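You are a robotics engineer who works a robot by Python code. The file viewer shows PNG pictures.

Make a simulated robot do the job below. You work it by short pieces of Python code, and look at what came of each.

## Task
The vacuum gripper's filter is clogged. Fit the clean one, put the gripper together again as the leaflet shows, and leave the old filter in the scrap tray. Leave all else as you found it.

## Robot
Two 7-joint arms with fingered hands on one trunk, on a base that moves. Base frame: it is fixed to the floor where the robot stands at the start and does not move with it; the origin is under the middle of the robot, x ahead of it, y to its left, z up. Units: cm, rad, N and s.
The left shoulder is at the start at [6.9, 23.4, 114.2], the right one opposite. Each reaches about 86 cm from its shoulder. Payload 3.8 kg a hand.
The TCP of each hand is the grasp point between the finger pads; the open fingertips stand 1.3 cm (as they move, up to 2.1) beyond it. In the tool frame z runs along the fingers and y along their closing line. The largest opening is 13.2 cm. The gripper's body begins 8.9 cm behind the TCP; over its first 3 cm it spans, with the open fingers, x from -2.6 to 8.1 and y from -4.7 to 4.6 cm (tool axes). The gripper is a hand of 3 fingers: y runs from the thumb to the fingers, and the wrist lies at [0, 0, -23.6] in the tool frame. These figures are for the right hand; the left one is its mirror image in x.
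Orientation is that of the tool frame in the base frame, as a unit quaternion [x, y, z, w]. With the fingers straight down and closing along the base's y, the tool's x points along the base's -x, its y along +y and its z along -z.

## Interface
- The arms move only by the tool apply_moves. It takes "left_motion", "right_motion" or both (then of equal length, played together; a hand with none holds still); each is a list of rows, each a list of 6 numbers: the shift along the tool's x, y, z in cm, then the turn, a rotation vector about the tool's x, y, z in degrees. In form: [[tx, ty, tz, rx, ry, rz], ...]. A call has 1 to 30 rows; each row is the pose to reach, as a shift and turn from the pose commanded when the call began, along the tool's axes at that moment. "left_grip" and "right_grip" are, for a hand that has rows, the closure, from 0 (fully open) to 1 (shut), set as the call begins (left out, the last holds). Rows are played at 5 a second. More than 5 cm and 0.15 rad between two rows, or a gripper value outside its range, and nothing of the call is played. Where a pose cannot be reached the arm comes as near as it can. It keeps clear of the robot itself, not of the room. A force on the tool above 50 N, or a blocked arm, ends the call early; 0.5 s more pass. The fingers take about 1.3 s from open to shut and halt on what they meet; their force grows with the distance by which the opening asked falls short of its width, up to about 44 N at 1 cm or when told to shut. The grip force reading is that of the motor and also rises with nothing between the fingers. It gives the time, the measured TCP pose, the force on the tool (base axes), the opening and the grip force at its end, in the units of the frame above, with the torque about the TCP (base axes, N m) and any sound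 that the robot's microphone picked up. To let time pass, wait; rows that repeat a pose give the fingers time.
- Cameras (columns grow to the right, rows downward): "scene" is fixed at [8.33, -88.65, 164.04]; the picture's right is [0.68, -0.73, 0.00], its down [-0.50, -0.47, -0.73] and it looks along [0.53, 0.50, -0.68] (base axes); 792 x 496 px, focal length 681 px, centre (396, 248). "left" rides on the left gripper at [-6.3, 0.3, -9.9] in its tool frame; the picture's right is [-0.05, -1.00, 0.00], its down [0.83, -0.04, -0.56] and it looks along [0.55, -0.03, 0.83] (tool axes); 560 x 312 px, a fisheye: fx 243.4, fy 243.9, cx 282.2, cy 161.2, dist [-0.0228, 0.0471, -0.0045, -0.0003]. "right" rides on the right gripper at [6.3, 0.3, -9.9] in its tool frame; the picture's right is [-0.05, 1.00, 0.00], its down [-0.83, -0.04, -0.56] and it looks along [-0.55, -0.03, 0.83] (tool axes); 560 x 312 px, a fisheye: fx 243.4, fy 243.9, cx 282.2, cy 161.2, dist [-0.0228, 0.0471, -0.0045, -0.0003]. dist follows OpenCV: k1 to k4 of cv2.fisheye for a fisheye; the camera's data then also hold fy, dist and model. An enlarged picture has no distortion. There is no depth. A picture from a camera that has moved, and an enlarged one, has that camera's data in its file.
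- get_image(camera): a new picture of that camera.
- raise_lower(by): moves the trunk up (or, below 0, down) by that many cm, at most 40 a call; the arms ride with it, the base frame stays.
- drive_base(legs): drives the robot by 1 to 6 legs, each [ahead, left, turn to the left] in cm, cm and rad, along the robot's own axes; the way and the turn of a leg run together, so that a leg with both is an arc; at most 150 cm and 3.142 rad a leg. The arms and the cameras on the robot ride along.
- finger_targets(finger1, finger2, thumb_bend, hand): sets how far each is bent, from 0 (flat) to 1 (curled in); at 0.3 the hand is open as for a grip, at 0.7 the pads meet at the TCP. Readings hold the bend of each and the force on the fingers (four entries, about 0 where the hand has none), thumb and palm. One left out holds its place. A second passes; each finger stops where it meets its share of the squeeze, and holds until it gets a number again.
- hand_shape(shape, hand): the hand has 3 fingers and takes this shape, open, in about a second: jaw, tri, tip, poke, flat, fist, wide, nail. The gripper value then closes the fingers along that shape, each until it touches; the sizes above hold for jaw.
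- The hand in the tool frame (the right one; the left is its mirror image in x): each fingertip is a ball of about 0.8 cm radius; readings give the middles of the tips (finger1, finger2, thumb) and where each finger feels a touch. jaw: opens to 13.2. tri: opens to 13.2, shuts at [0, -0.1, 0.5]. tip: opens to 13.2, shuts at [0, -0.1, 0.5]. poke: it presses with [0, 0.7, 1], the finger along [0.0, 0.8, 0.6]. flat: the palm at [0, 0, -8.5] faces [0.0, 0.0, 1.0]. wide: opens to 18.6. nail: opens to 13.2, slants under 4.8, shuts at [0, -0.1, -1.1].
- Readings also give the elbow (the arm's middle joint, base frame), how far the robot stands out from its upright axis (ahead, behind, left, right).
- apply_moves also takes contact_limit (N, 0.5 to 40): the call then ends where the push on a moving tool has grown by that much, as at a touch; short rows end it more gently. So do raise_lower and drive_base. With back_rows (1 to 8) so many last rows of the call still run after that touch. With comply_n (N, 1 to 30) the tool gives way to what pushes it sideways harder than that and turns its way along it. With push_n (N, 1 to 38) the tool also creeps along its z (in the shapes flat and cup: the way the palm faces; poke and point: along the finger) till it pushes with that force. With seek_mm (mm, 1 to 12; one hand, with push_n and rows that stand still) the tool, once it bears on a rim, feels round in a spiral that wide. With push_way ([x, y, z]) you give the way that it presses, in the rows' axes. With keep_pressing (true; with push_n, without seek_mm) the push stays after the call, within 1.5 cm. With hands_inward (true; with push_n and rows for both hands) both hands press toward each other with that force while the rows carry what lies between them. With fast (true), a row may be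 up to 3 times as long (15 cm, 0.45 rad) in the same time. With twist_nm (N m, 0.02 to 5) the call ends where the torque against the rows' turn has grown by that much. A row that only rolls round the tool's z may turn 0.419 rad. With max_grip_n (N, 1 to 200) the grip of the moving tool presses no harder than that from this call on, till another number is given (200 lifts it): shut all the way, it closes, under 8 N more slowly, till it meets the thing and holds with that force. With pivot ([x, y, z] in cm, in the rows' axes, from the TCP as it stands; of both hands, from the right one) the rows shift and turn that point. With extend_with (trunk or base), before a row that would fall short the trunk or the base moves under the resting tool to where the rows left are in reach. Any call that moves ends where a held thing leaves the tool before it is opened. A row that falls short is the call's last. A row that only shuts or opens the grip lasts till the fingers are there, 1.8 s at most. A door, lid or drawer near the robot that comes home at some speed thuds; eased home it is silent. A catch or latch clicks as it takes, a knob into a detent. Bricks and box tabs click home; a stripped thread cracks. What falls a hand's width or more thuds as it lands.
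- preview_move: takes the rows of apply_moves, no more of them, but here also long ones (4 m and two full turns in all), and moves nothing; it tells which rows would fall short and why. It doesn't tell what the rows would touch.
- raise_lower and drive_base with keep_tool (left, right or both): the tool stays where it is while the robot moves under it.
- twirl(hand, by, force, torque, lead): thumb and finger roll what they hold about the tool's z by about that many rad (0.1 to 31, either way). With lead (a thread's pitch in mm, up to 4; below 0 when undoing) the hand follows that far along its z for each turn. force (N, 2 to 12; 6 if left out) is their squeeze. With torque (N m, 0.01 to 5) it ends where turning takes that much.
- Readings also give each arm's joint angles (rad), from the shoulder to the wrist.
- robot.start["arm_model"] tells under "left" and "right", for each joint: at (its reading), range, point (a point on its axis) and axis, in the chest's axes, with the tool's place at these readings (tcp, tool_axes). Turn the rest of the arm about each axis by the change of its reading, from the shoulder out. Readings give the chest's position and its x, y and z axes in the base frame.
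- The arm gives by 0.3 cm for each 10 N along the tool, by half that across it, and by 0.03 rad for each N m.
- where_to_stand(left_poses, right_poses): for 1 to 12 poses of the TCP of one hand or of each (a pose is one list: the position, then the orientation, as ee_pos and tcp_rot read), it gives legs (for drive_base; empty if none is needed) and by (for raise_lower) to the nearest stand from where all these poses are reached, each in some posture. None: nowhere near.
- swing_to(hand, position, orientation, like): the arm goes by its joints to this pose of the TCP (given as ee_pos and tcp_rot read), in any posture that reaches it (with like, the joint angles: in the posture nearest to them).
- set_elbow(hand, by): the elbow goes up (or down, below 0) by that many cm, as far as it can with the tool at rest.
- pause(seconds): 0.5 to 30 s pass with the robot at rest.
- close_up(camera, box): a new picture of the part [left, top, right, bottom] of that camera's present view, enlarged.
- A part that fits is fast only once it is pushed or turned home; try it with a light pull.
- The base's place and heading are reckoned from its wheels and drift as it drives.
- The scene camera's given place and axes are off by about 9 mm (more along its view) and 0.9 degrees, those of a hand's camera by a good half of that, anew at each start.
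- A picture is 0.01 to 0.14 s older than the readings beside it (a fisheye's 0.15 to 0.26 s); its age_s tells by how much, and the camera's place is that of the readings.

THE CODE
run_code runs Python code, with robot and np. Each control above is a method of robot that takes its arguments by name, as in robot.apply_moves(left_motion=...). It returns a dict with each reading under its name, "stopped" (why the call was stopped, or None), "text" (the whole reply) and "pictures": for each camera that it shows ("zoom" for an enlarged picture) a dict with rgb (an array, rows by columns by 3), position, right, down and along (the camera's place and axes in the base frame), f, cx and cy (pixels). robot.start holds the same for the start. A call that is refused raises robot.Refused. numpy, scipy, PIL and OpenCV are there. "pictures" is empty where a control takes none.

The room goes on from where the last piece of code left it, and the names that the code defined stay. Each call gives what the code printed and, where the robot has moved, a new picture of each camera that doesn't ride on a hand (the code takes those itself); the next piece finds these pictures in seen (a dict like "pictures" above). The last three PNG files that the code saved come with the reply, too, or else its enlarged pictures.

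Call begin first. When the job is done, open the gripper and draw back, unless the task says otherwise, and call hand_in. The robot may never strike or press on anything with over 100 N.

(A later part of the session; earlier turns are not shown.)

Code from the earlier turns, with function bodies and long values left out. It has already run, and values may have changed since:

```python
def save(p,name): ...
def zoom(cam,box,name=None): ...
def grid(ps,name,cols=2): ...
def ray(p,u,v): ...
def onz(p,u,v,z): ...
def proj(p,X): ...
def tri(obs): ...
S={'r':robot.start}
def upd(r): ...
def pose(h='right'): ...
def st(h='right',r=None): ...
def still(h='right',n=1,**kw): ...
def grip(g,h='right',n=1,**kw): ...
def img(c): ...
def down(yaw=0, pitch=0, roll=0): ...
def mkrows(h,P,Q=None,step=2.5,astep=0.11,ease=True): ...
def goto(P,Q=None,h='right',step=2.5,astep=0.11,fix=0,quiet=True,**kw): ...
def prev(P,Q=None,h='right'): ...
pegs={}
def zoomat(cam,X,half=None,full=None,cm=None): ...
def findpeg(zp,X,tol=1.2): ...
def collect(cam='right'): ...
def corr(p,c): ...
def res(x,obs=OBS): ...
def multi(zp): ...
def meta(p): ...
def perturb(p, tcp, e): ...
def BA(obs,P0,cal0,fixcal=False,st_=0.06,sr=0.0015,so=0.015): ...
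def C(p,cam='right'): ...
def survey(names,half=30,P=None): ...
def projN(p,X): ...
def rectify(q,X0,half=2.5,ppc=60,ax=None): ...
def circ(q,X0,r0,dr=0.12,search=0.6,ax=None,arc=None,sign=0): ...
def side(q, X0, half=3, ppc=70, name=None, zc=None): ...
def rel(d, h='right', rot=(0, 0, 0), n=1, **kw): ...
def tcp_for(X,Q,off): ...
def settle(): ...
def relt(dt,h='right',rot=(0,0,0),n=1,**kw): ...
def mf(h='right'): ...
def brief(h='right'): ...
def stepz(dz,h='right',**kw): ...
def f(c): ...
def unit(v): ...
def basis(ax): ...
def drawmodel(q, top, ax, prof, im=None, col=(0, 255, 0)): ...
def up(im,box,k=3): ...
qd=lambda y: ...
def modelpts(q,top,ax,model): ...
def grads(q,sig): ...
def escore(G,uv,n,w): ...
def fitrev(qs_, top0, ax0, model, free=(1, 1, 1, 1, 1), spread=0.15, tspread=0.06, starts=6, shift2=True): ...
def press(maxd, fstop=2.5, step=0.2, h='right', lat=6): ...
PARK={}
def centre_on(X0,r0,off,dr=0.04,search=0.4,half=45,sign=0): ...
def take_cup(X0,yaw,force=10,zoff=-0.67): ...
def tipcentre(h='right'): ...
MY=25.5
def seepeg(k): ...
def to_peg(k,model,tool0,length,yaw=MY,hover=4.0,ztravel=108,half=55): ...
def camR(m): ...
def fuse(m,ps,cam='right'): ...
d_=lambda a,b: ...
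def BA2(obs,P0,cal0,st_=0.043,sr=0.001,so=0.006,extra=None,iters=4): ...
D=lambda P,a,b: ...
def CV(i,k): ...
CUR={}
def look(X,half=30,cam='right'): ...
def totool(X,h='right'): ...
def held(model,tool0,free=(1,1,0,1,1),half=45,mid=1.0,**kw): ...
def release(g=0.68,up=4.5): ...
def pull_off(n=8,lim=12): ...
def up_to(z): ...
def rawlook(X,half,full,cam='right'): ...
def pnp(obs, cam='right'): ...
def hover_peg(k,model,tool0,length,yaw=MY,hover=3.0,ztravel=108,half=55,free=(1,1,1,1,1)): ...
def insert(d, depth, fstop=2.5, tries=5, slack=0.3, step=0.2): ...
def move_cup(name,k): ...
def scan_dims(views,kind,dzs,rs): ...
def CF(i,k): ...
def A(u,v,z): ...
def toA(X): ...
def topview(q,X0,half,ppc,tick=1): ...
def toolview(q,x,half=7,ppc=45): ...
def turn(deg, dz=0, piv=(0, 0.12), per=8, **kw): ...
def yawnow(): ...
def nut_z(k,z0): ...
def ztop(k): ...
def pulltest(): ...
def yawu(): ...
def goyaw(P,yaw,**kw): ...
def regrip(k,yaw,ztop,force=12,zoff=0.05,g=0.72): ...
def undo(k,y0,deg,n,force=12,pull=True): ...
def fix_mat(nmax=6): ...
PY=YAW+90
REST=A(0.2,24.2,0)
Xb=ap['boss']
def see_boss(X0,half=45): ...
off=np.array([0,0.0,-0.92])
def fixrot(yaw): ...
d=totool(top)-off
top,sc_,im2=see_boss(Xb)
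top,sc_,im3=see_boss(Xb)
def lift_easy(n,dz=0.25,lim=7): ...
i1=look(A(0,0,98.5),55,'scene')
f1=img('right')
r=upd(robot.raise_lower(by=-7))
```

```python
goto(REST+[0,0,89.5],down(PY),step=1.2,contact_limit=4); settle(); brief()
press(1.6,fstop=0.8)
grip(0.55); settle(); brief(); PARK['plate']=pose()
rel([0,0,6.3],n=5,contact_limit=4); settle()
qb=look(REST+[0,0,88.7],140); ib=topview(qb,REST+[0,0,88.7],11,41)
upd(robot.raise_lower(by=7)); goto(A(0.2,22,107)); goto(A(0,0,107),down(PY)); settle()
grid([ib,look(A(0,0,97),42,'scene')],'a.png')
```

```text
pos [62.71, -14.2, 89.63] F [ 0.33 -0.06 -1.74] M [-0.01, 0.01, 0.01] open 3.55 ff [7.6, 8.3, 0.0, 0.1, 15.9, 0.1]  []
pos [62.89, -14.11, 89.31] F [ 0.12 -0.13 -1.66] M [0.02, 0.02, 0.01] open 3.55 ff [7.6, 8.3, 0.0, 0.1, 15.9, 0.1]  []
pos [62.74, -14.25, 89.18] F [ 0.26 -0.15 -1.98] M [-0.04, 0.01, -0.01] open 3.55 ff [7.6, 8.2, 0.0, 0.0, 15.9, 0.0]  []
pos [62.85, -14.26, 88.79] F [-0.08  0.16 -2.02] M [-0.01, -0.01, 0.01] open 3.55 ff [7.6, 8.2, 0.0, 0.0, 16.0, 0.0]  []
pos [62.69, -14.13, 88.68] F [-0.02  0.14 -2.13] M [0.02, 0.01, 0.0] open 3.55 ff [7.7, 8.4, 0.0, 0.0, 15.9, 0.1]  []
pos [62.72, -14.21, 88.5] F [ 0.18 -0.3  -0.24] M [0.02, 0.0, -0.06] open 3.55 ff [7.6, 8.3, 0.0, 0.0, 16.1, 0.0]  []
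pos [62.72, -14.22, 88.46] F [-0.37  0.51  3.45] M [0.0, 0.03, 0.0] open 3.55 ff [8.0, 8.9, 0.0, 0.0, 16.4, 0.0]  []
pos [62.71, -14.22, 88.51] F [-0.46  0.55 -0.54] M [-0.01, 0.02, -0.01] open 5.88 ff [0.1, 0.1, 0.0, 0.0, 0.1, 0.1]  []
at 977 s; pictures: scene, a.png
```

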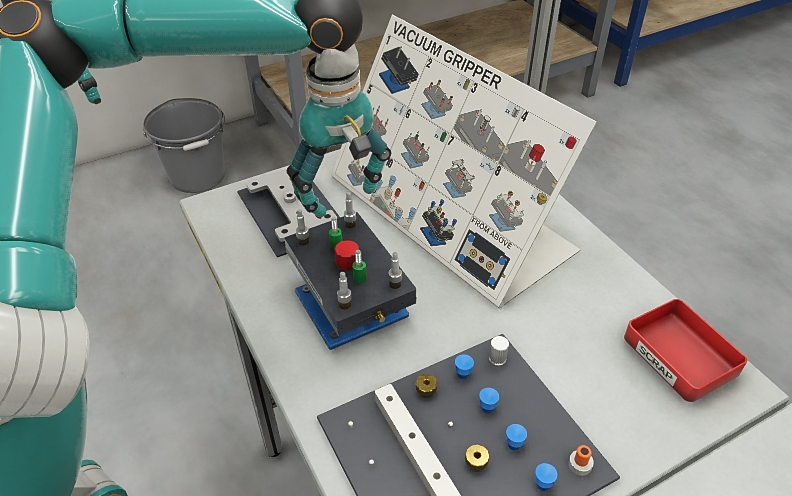

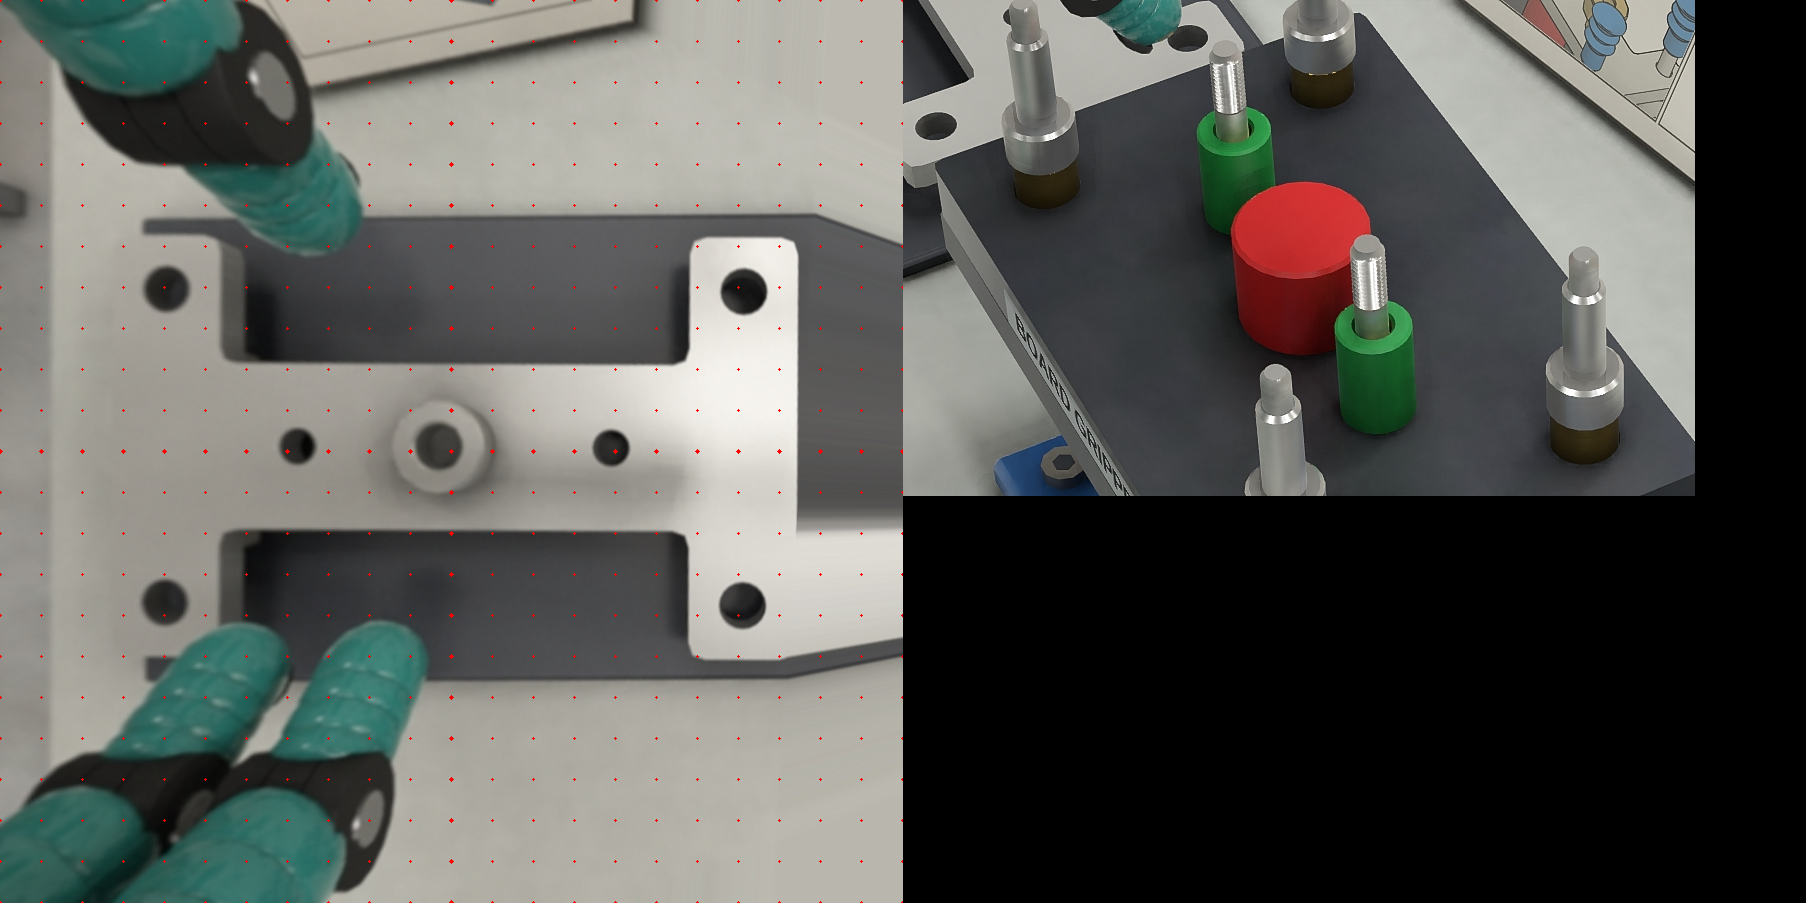

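```python
def axis_z(q,X,xy):
    o=q['position']; d=X-o; t=((np.array(xy[:2])-o[:2])@d[:2])/(d[:2]@d[:2]); Y=o+t*d
    return Y[2],np.linalg.norm(Y[:2]-np.array(xy[:2]))
qs=look(A(0,0,97),42,'scene')
X,r_,sc_,im=circ(qs,A(0,0,97.3),1.45,0.15,0.6); print('cap',axis_z(qs,X,A(0,0,0)),r_,sc_)
qh=look(A(0,0,96.5),50); X2,r2,sc2,im2=circ(qh,A(0,0,97.3),1.45,0.15,0.6); print(toA(X2),r2,sc2)
grid([side(qs,A(0,0,96),3,75),side(qs,A(0,-3.8,97.5),3.5,64),side(qs,A(3.8,-7,97.8),3.5,64),qh['rgb'],im,im2],'a.png',3)
```

```text
cap (np.float64(97.74918604977617), np.float64(0.03693417855337656)) 1.572943276822648 2.7374850121995227
[-0.062  0.173 97.3  ] 1.5999999999999999 2.538196346574386
at 977 s; pictures: a.png
```

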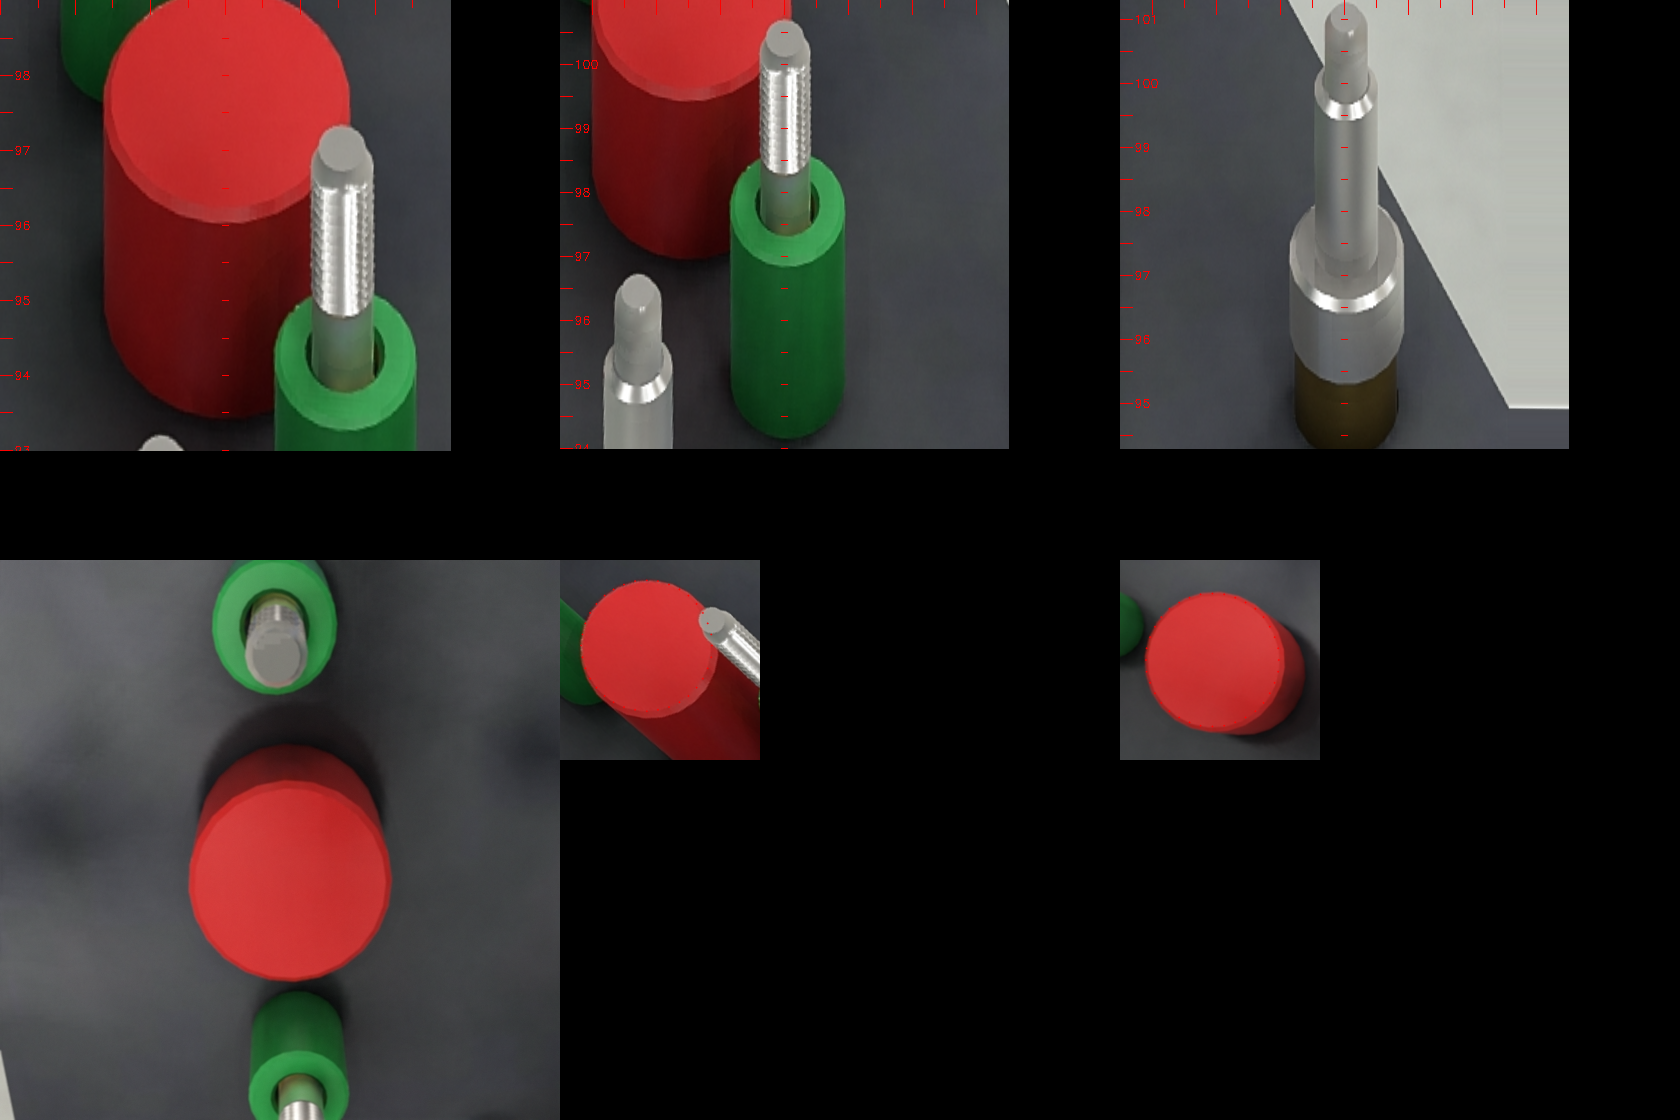

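```python
MCAP=[('full',0,1.53,1),('full',0.1,1.63,1),('near',2.68,1.63,2),('sil',0.3,2.6,1.63)]
CAP=A(0,0,97.7)
def see_fit(X0,model,half=50,free=(1,1,0,0,0),**kw):
    q=look(np.array(X0)-[0,0,0.8],half); top,ax,sc_,sh,ims=fitrev([q],X0,[0,0,1],model,free=free,starts=3,**kw); return top,sc_,ims[0]
top,ax,sc_,sh,ims0=fitrev([qs],CAP,[0,0,1],MCAP,free=(1,1,0,0,0),starts=3); print(toA(top),sc_)
def take(X0,model,yaw,off,g,force,hover=4.5,half=55):
    off=np.array(off,float); grip(g)
    goyaw(tcp_for(X0,down(yaw),off+[0,0,hover]),yaw); settle()
    top,sc_,im1=see_fit(X0,model,half); d=totool(top)-off; print(top-X0,'%.2f'%sc_,d)
    r=relt(d-[0,0,0.8],n=5,contact_limit=4); assert not r['stopped']; settle()
    top,sc_,im2=see_fit(X0,model,half+8); d=totool(top)-off; print(top-X0,'%.2f'%sc_,d); assert np.hypot(*d[:2])<0.4
    r=relt(d,rot=fixrot(yaw),n=2,contact_limit=4); assert not r['stopped']
    grip(1.0,max_grip_n=force); still(n=6); brief(); print(tipcentre(),S['r'].get('right_touch'))
    return [im1,im2]
ims=take(CAP,MCAP,PY,[0,0.12,-0.35],0.6,10)
lift_easy(4,0.25,10)
grid(ims0+ims+[look(A(0,0,97),42,'scene')],'a.png',2)
```

```text
[ 0.025  0.067 97.7  ] 3.137534657225626
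[-0.05   0.002  0.   ] 3.21 [0.057 0.035 4.315]
[-0.144  0.015  0.   ] 3.10 [-0.1    0.081  0.661]
pos [54.52, -36.96, 97.42] F [ 0.01  0.1  -0.08] M [-0.02, -0.01, 0.0] open 2.65 ff [4.1, 4.0, 0.1, 0.0, 8.1, 0.0]  []
(array([-0.048,  0.121]), np.float64(1.4317626774841459)) [[0.92, 1.62, 0.35], [-0.89, 1.59, 0.47], [0.07, -1.46, 0.38]]
pos [54.35, -36.88, 97.66] F [ 0.47 -0.09  0.09] M [-0.03, 0.0, -0.03] open 2.65 ff [4.0, 3.9, 0.0, 0.0, 8.5, 0.1]  []
pos [54.4, -36.93, 97.95] F [-0.09 -0.06 -0.24] M [0.02, -0.02, -0.01] open 2.65 ff [4.2, 4.0, 0.0, 0.0, 8.1, 0.0]  []
pos [54.46, -36.79, 98.12] F [ 0.01  0.   -0.14] M [-0.01, 0.0, -0.01] open 2.65 ff [4.2, 4.1, 0.1, 0.0, 8.1, 0.0]  []
pos [54.55, -36.96, 98.59] F [-0.15 -0.24  0.12] M [0.04, -0.02, 0.01] open 2.65 ff [4.3, 4.1, 0.0, 0.1, 8.1, 0.0]  []
at 990 s; pictures: scene, a.png
```

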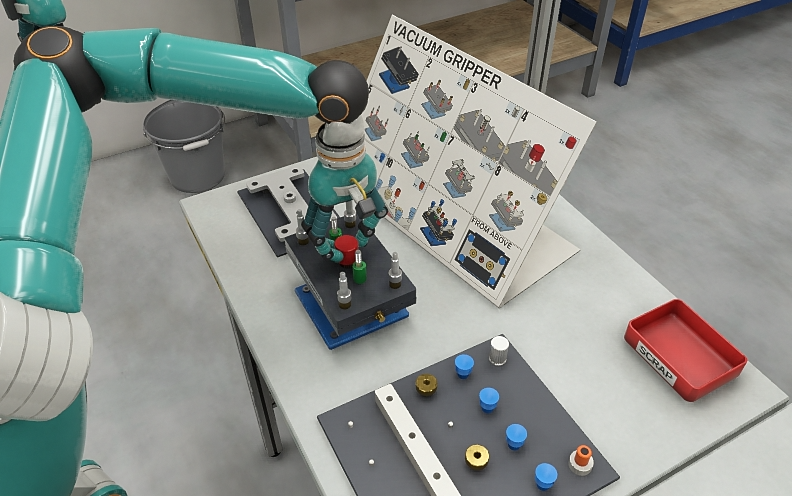

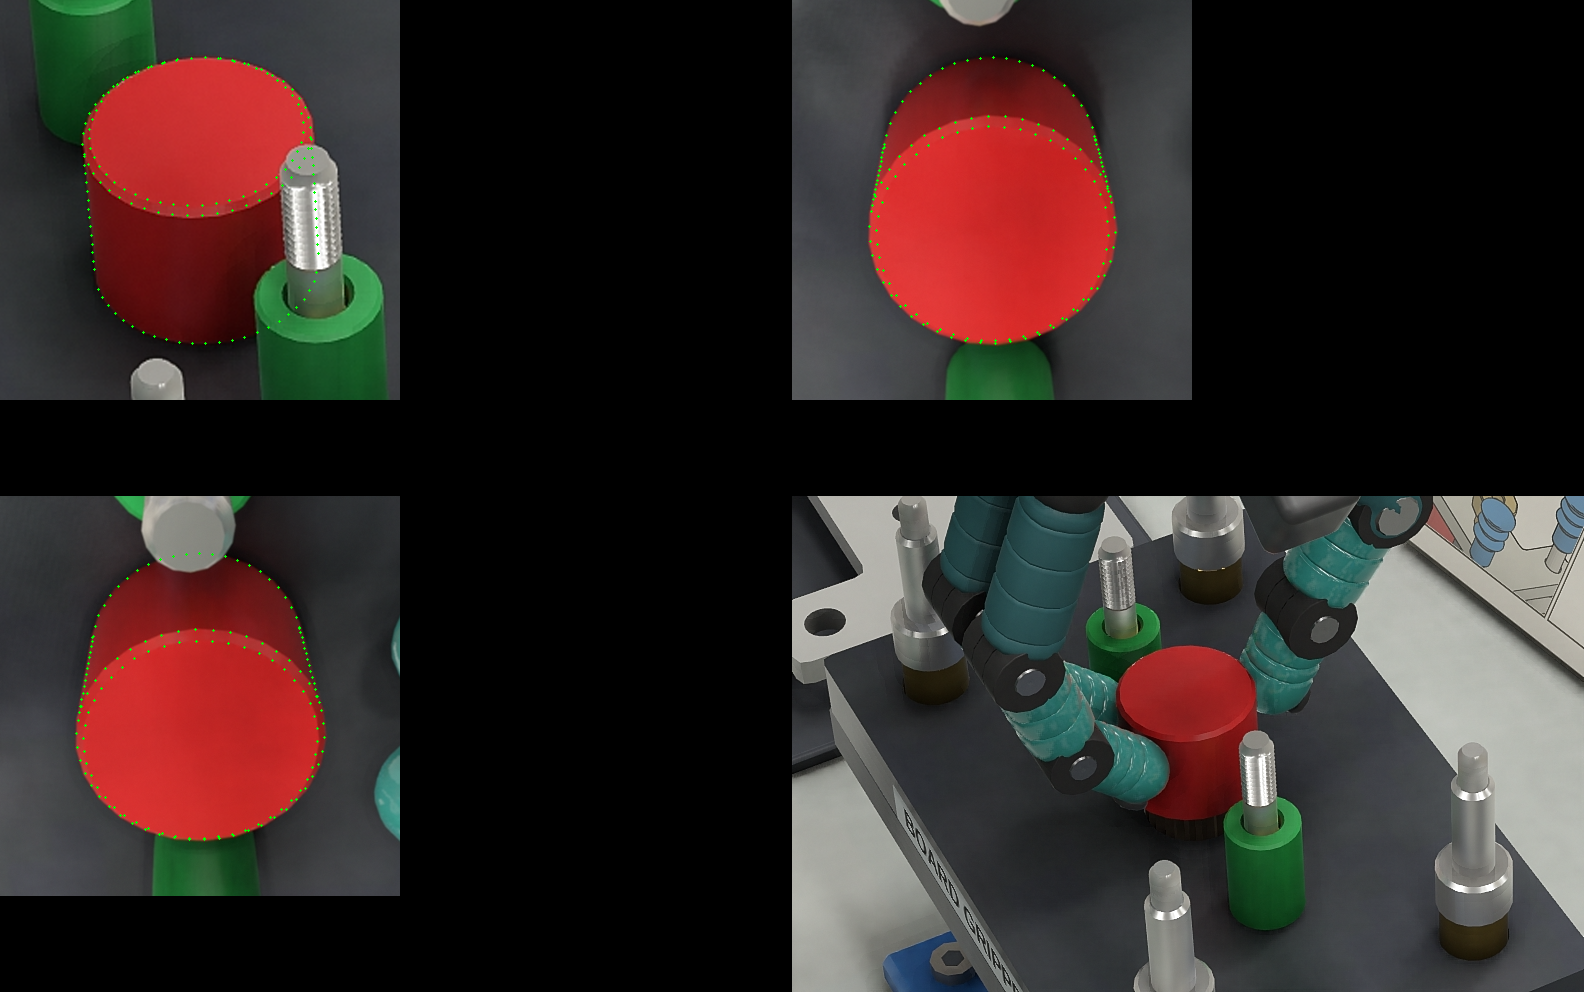

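```python
assert lift_easy(4,0.45,5)
rel([0,0,6.5],n=5,contact_limit=5); settle()
i1=look(A(0,0,97),42,'scene')
mx=unit(np.r_[(pegs['C1']-pegs['B1'])[:2],0]); Dpos=[pegs['C%d'%i]+5.6*mx for i in range(4)]; print(Dpos)
MZ=86.55
X0=np.r_[Dpos[2][:2],MZ]
goyaw([X0[0],X0[1],107],MY); goto(tcp_for(X0+[-0.15,0,0],down(MY),[0,0.12,2.35+4]),down(MY)); settle()
tt,at,im1=held(MCAP,[0,0.12,-0.35],half=62,starts=3,free=(1,1,1,1,1)); f1=img('right')
relt([0,0,3.4],n=4,contact_limit=3); press(1.4,fstop=1.5)
grid([i1,im1,look(X0+[0,0,2],42,'scene'),img('right')],'a.png',2)
```

```text
pos [54.46, -36.91, 98.86] F [-0.17  0.2  -0.24] M [-0.02, -0.01, 0.0] open 2.65 ff [4.2, 4.1, 0.1, 0.0, 8.1, 0.0]  []
pos [54.52, -37.08, 99.33] F [-0.08  0.02 -0.19] M [0.0, -0.01, 0.03] open 2.65 ff [4.3, 4.1, 0.0, 0.0, 8.1, 0.1]  []
pos [54.55, -36.98, 99.86] F [ 0.11  0.12 -0.03] M [0.02, -0.02, -0.04] open 2.7 ff [4.8, 3.8, 0.1, 0.1, 8.4, 0.1]  []
pos [54.47, -36.98, 100.24] F [-0.07  0.06 -0.02] M [0.0, 0.01, 0.0] open 2.7 ff [4.8, 3.8, 0.0, 0.0, 8.3, 0.0]  []
[array([ 60.443, -59.568,  87.228]), array([ 58.353, -65.195,  87.23 ]), array([ 56.265, -70.821,  87.227]), array([ 54.174, -76.448,  87.23 ])]
held top [ 0.041  0.194 -0.433] tilt [-1. -1.] score 3.41
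pos [56.27, -71.08, 89.21] F [-0.06  0.39 -0.11] M [-0.02, -0.03, -0.01] open 2.72 ff [4.2, 4.9, 0.0, 0.1, 8.6, 0.0]  []
pos [56.28, -71.01, 89.06] F [-0.3   0.21 -0.41] M [0.02, 0.03, -0.01] open 2.72 ff [4.4, 4.9, 0.0, 0.0, 8.5, 0.0]  []
pos [56.34, -71.11, 89.02] F [0.06 0.04 2.48] M [-0.06, -0.01, -0.02] open 2.72 ff [4.5, 5.1, 0.0, 0.0, 8.6, 0.0]  []
at 1008 s; pictures: scene, a.png
```

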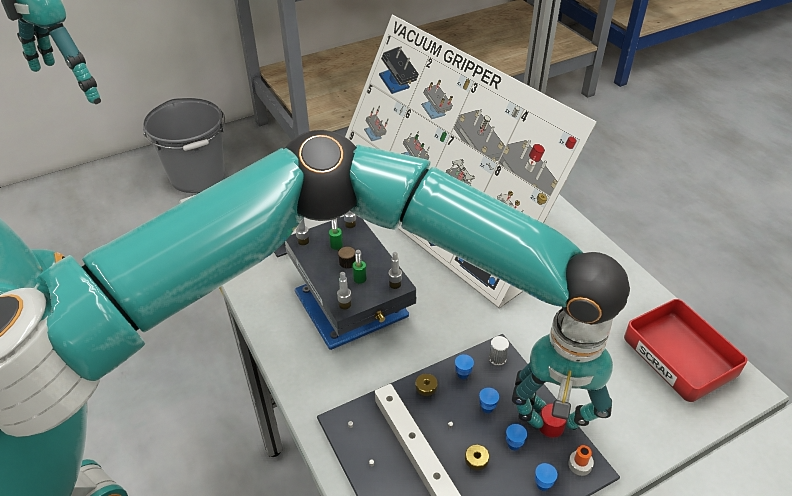

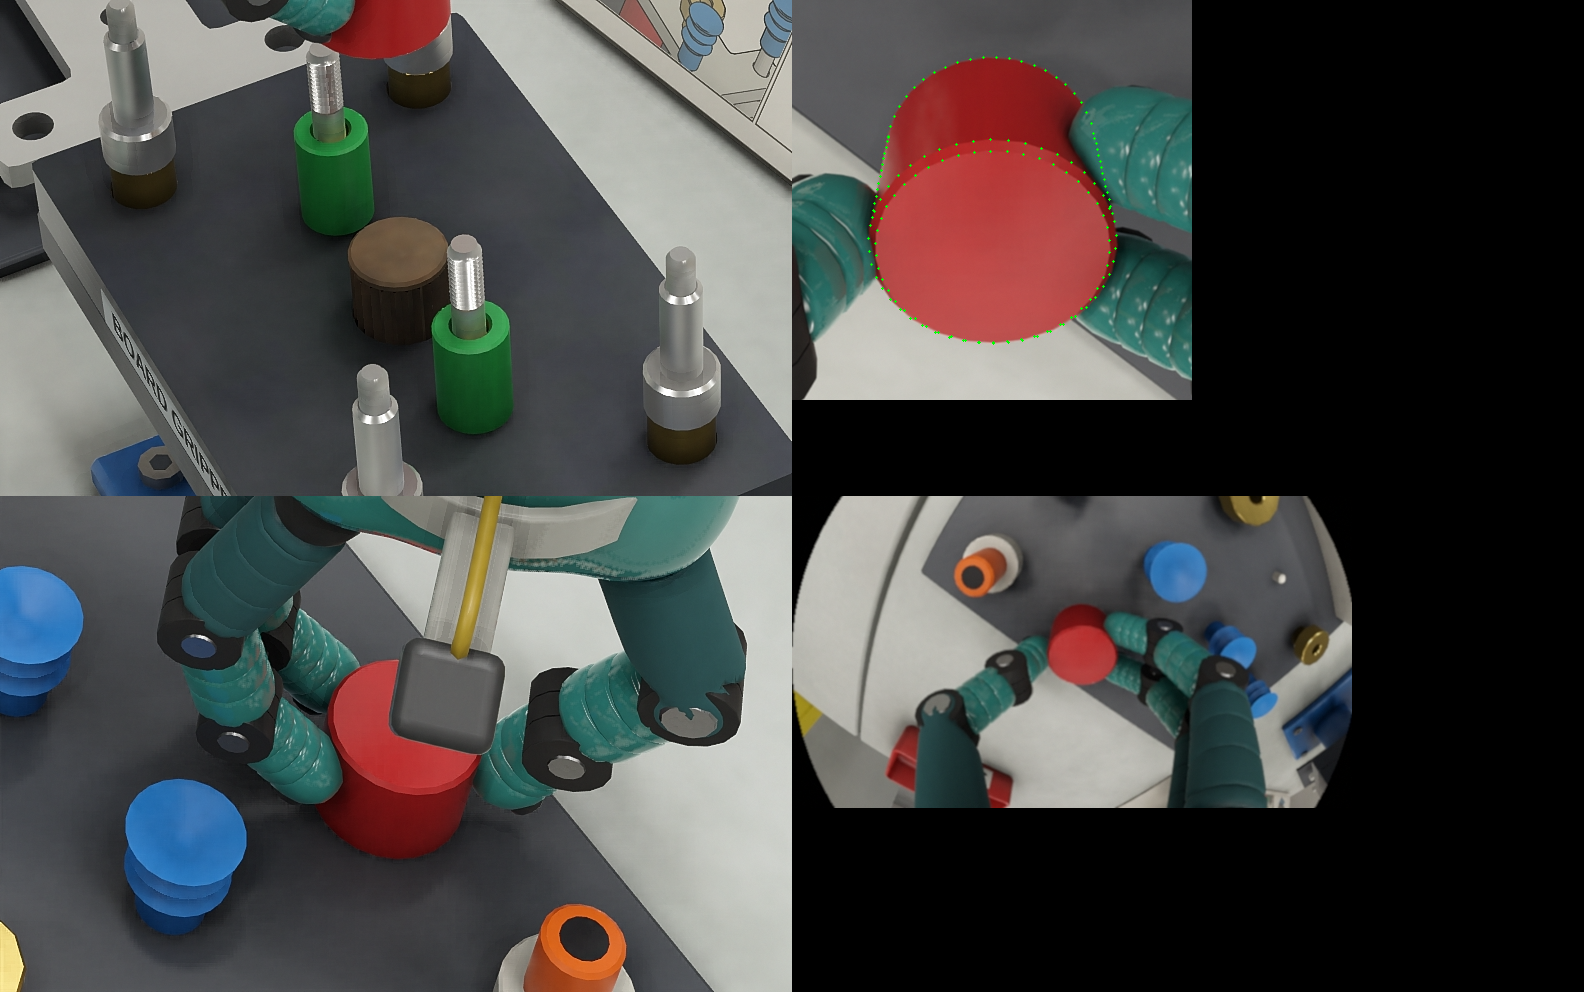

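```python
release(0.62); PARK['cap']=np.r_[pose()[0][:2],89.35]
NF=np.r_[Dpos[0][:2],90.2]
goto([56,-68,98]); goto(tcp_for(NF,down(MY),[-2,0,7]),down(MY)); settle()
qs=look(NF-[0,0,1.5],42,'scene'); qh=look(NF-[0,0,1.5],45)
X,r_,sc_,im=circ(qh,NF,1.15,0.12,0.7); print(X,r_,sc_); fix_mat()
qo=look(A(0,0,96),42,'scene')
grid([side(qs,NF,3,75,zc=88.3),side(qh,NF,3,75,zc=88.3),side(qo,A(0,0,96),3,75),qh['rgb'],im],'a.png',3); save(qs,'b.png')
```

```text
pos [56.34, -71.05, 88.82] F [0.29 0.08 0.46] M [-0.01, 0.03, -0.02] open 4.99 ff [0.0, 0.0, 0.0, 0.0, 0.0, 0.0]  []
[ 60.315 -59.583  90.2  ] 1.1954755493054887 5.268445645308623
Traceback (most recent call last):
  File "code67", line 6, in <module>
    X,r_,sc_,im=circ(qh,NF,1.15,0.12,0.7); print(X,r_,sc_); fix_mat()
                                                            ~~~~~~~^^
  File "code53", line 11, in fix_mat
    return pnp(obs)
  File "code38", line 10, in pnp
    m0=obs[0][0]
       ~~~^^^
IndexError: list index out of range
at 1015 s; pictures: scene, 1502_zoom.png, 1504_zoom.png
```

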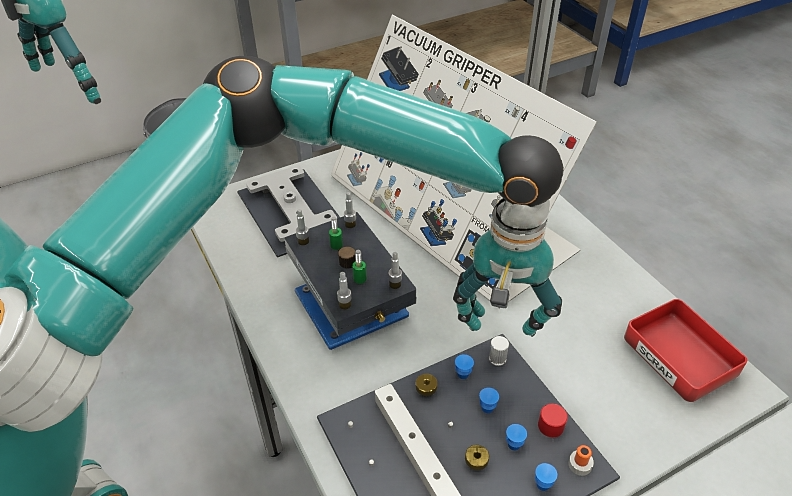

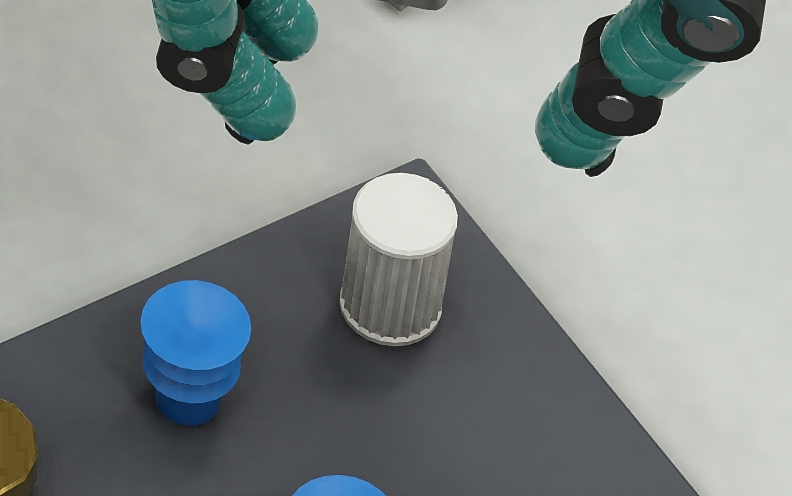

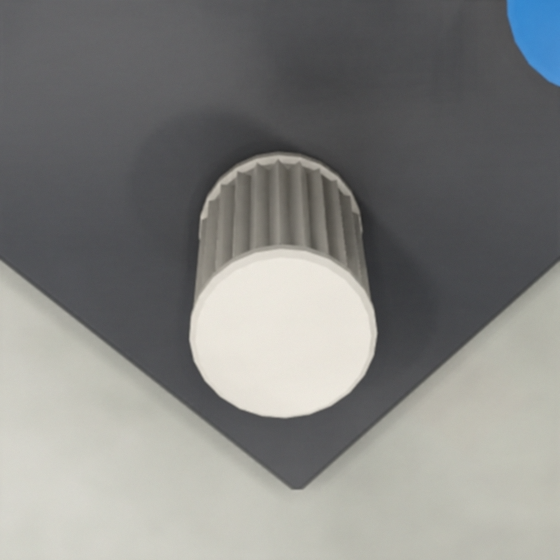

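```python
qo=look(A(0,0,96),42,'scene')
Xs,r_,sc_,im=circ(qs,NF,1.19,0.05,0.7); print(axis_z(qs,Xs,NF),r_,sc_)
Xo,r_,sc_,im2=circ(qo,A(0,0,97.2),1.15,0.08,0.7); print(axis_z(qo,Xo,A(0,0,0)),r_,sc_)
grid([side(qs,NF,3.3,75,zc=88.3),side(qo,A(0,0,96),3.3,75),im,im2],'a.png',2)
```

```text
(np.float64(90.10195345307746), np.float64(0.03441910045864445)) 1.1967561381111822 5.143391417761241
(np.float64(96.91917184194281), np.float64(0.012974453511432442)) 1.1894070483694006 3.4973798648445307
at 1015 s; pictures: a.png
```

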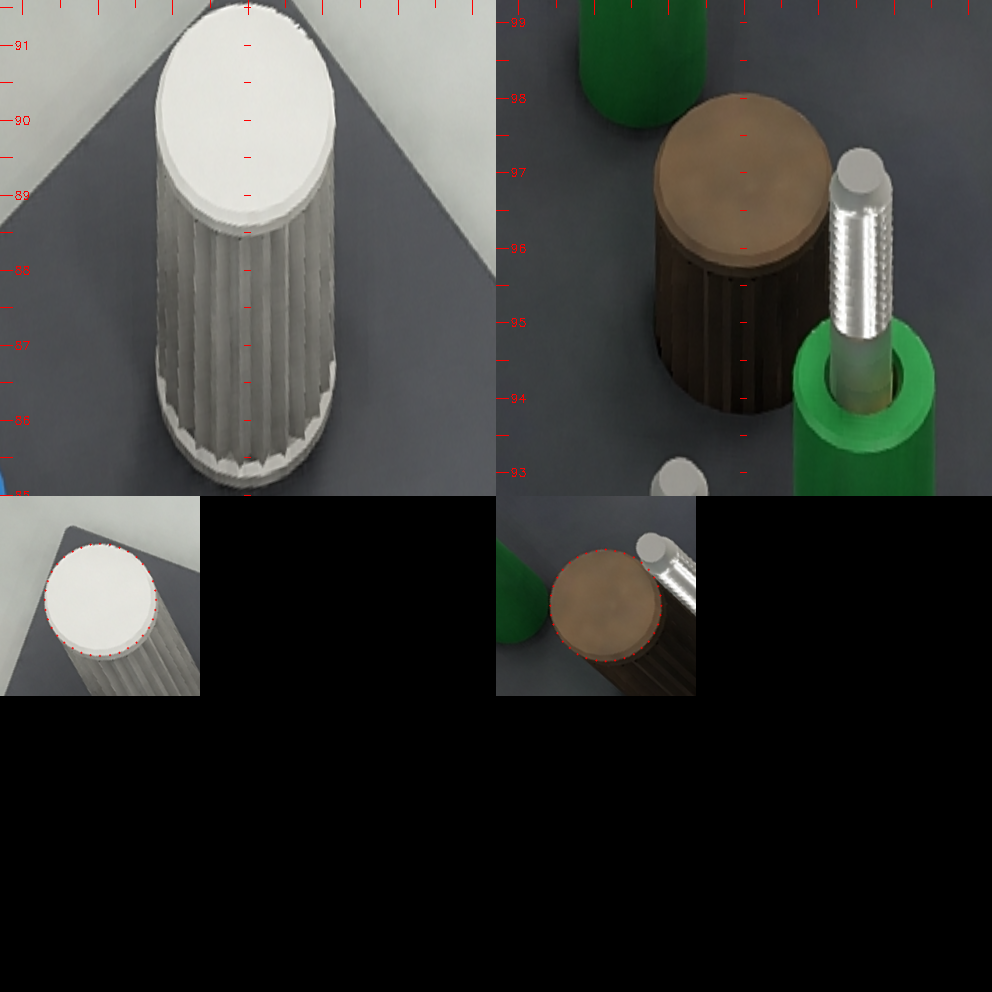

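```python
NF=np.array([60.35,-59.56,90.18])
MFT=[('full',0,1.11,1),('full',0.08,1.195,2)]
vs=[(qh,np.r_[X[:2],90.2])]
print(scan_dims(vs,'near',np.arange(3.2,3.8,0.02),np.arange(1.15,1.25,0.01)))
up_to(106); goyaw(A(0,0,106),PY)
OF_=A(0,0,97.0)
ims=take(OF_,MFT,PY,[0,0.12,-0.25],0.66,8)
lift_easy(5,0.3,10)
grid(ims+[look(A(0,0,97),42,'scene')],'a.png',2)
```

```text
[5.358 3.34  1.19 ]
[-0.141 -0.021  0.   ] 2.77 [0.059 0.246 4.426]
[-0.075  0.018  0.   ] 3.09 [ 0.143 -0.094  0.705]
pos [54.52, -36.88, 96.81] F [-0.02 -0.09  0.16] M [-0.01, 0.0, -0.01] open 1.68 ff [4.1, 2.8, 0.0, 0.1, 6.6, 0.0]  []
(array([0.143, 0.176]), np.float64(1.044681676382748)) [[0.78, 1.11, 0.54], [-0.65, 0.9, 0.52], [0.07, -1.05, 0.38]]
pos [54.49, -36.93, 97.01] F [ 0.2   0.54 -0.16] M [0.03, -0.04, -0.01] open 1.69 ff [4.5, 3.1, 0.1, 0.0, 7.3, 0.0]  []
pos [54.5, -36.94, 97.42] F [-0.05 -0.15 -0.06] M [0.03, 0.01, 0.01] open 1.69 ff [4.5, 2.9, 0.0, 0.0, 7.1, 0.0]  []
pos [54.52, -36.85, 97.66] F [-0.3   0.19 -0.3 ] M [0.02, -0.01, 0.01] open 1.71 ff [4.7, 2.7, 0.0, 0.0, 7.0, 0.0]  []
pos [54.54, -36.86, 98.04] F [ 0.17  0.47 -0.27] M [-0.04, -0.01, -0.02] open 1.7 ff [4.9, 2.5, 0.0, 0.0, 6.8, 0.1]  []
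pos [54.38, -36.97, 98.24] F [-0.33  0.05 -0.13] M [-0.01, 0.01, 0.0] open 1.7 ff [4.9, 2.3, 0.1, 0.1, 6.8, 0.0]  []
at 1033 s; pictures: scene, a.png
```

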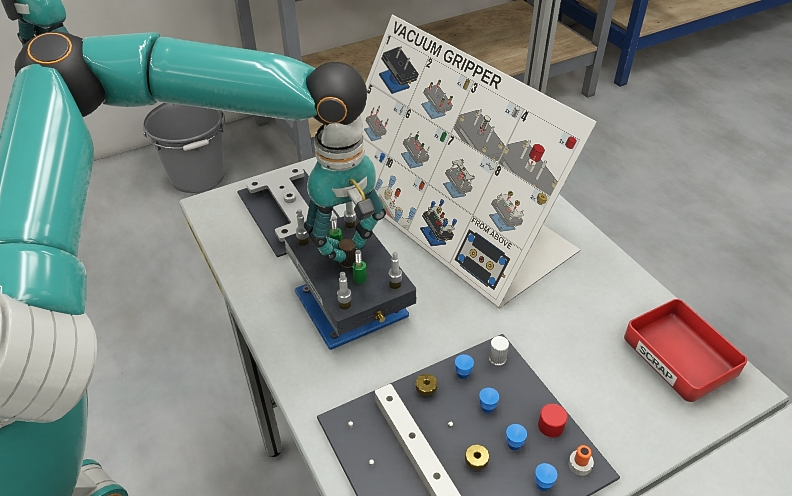

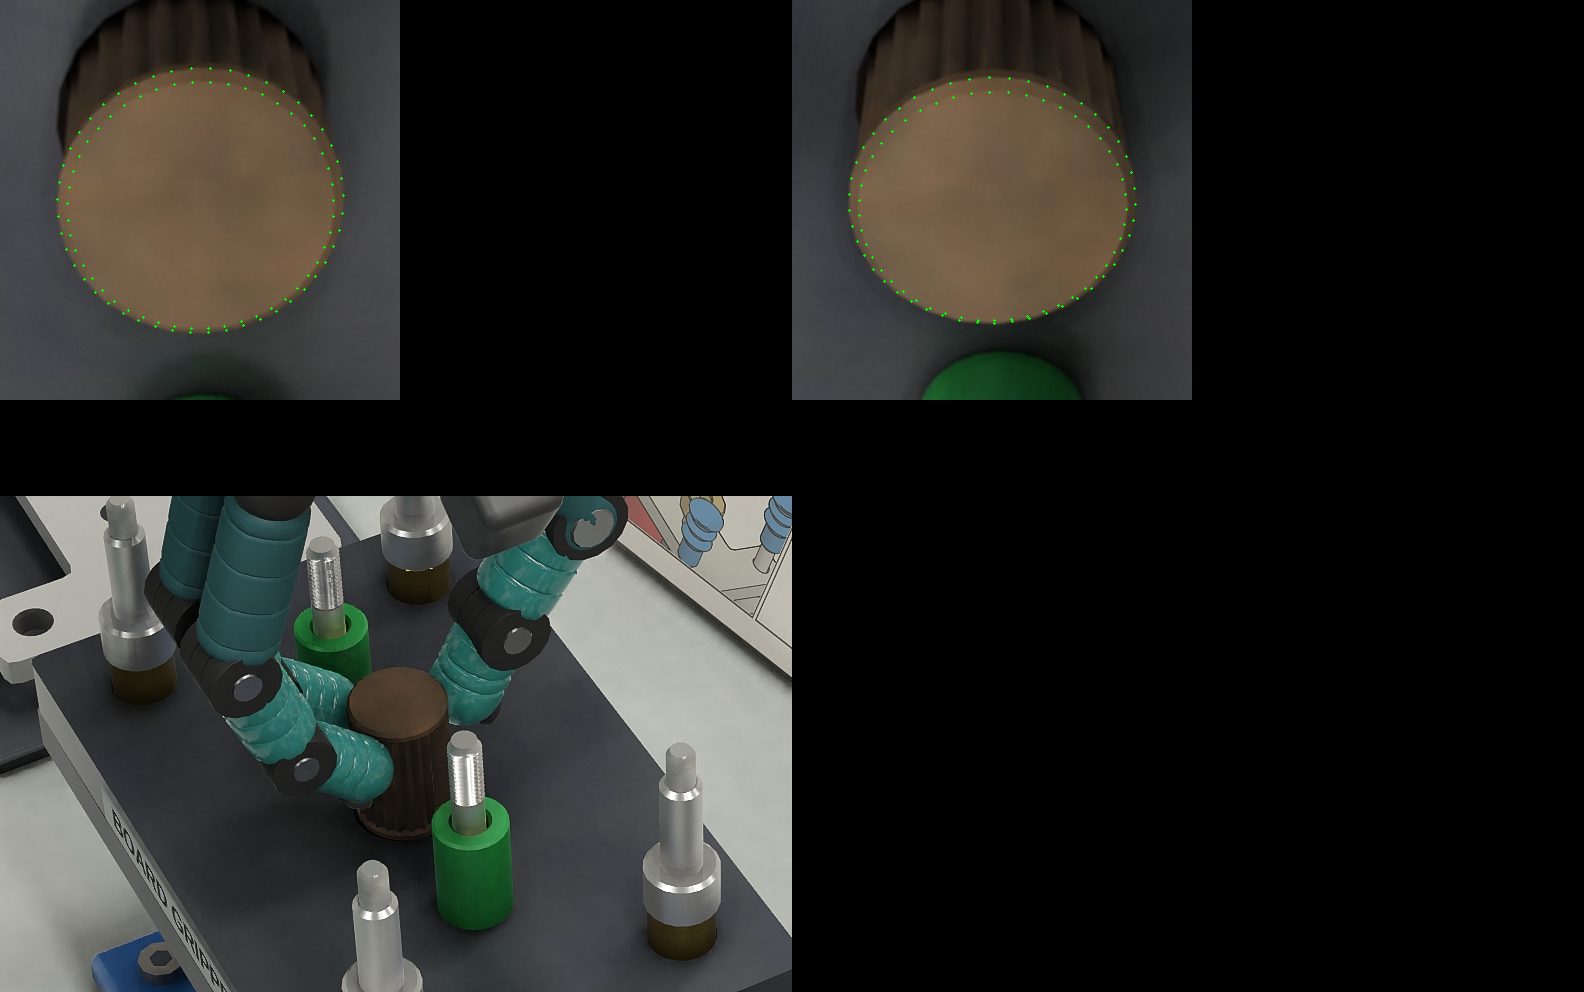

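```python
assert lift_easy(2,0.4,5)
rel([0,0,2.5],n=3,contact_limit=5); settle()
qw=look(A(0,0,95),45); qws=look(A(0,0,97),42,'scene')
X,r_,sc_,imw=circ(qws,A(0,0,95),1.25,0.08,0.3); print(toA(X),r_,sc_)
MF=[('full',0,1.11,1),('full',0.08,1.195,2),('near',3.34,1.19,2)]
rel([0,0,6],n=4)
X0=np.r_[Dpos[1][:2],MZ]
goyaw([X0[0],X0[1],107.5],MY); goto(tcp_for(X0+[-0.15,0,0],down(MY),[0,0.12,3.35+4]),down(MY)); settle()
tt,at,im1=held(MF,[0.1,0.12,-0.25],half=62,starts=3,free=(1,1,1,1,1),mid=1.5)
grid([qw,qws,imw,im1],'a.png',2)
```

```text
pos [54.54, -36.94, 98.75] F [0.04 0.18 0.29] M [-0.03, 0.0, 0.0] open 1.7 ff [4.8, 2.5, 0.0, 0.0, 6.9, 0.0]  []
pos [54.46, -36.88, 99.13] F [0.19 0.15 0.06] M [-0.01, 0.0, -0.01] open 1.7 ff [4.9, 2.3, 0.0, 0.0, 6.9, 0.0]  []
[ 0.036  0.019 95.   ] 1.239747822269324 3.2030776303927757
held top [ 0.084  0.137 -0.191] tilt [1.5 0.8] score 2.90
at 1044 s; pictures: scene, a.png
```

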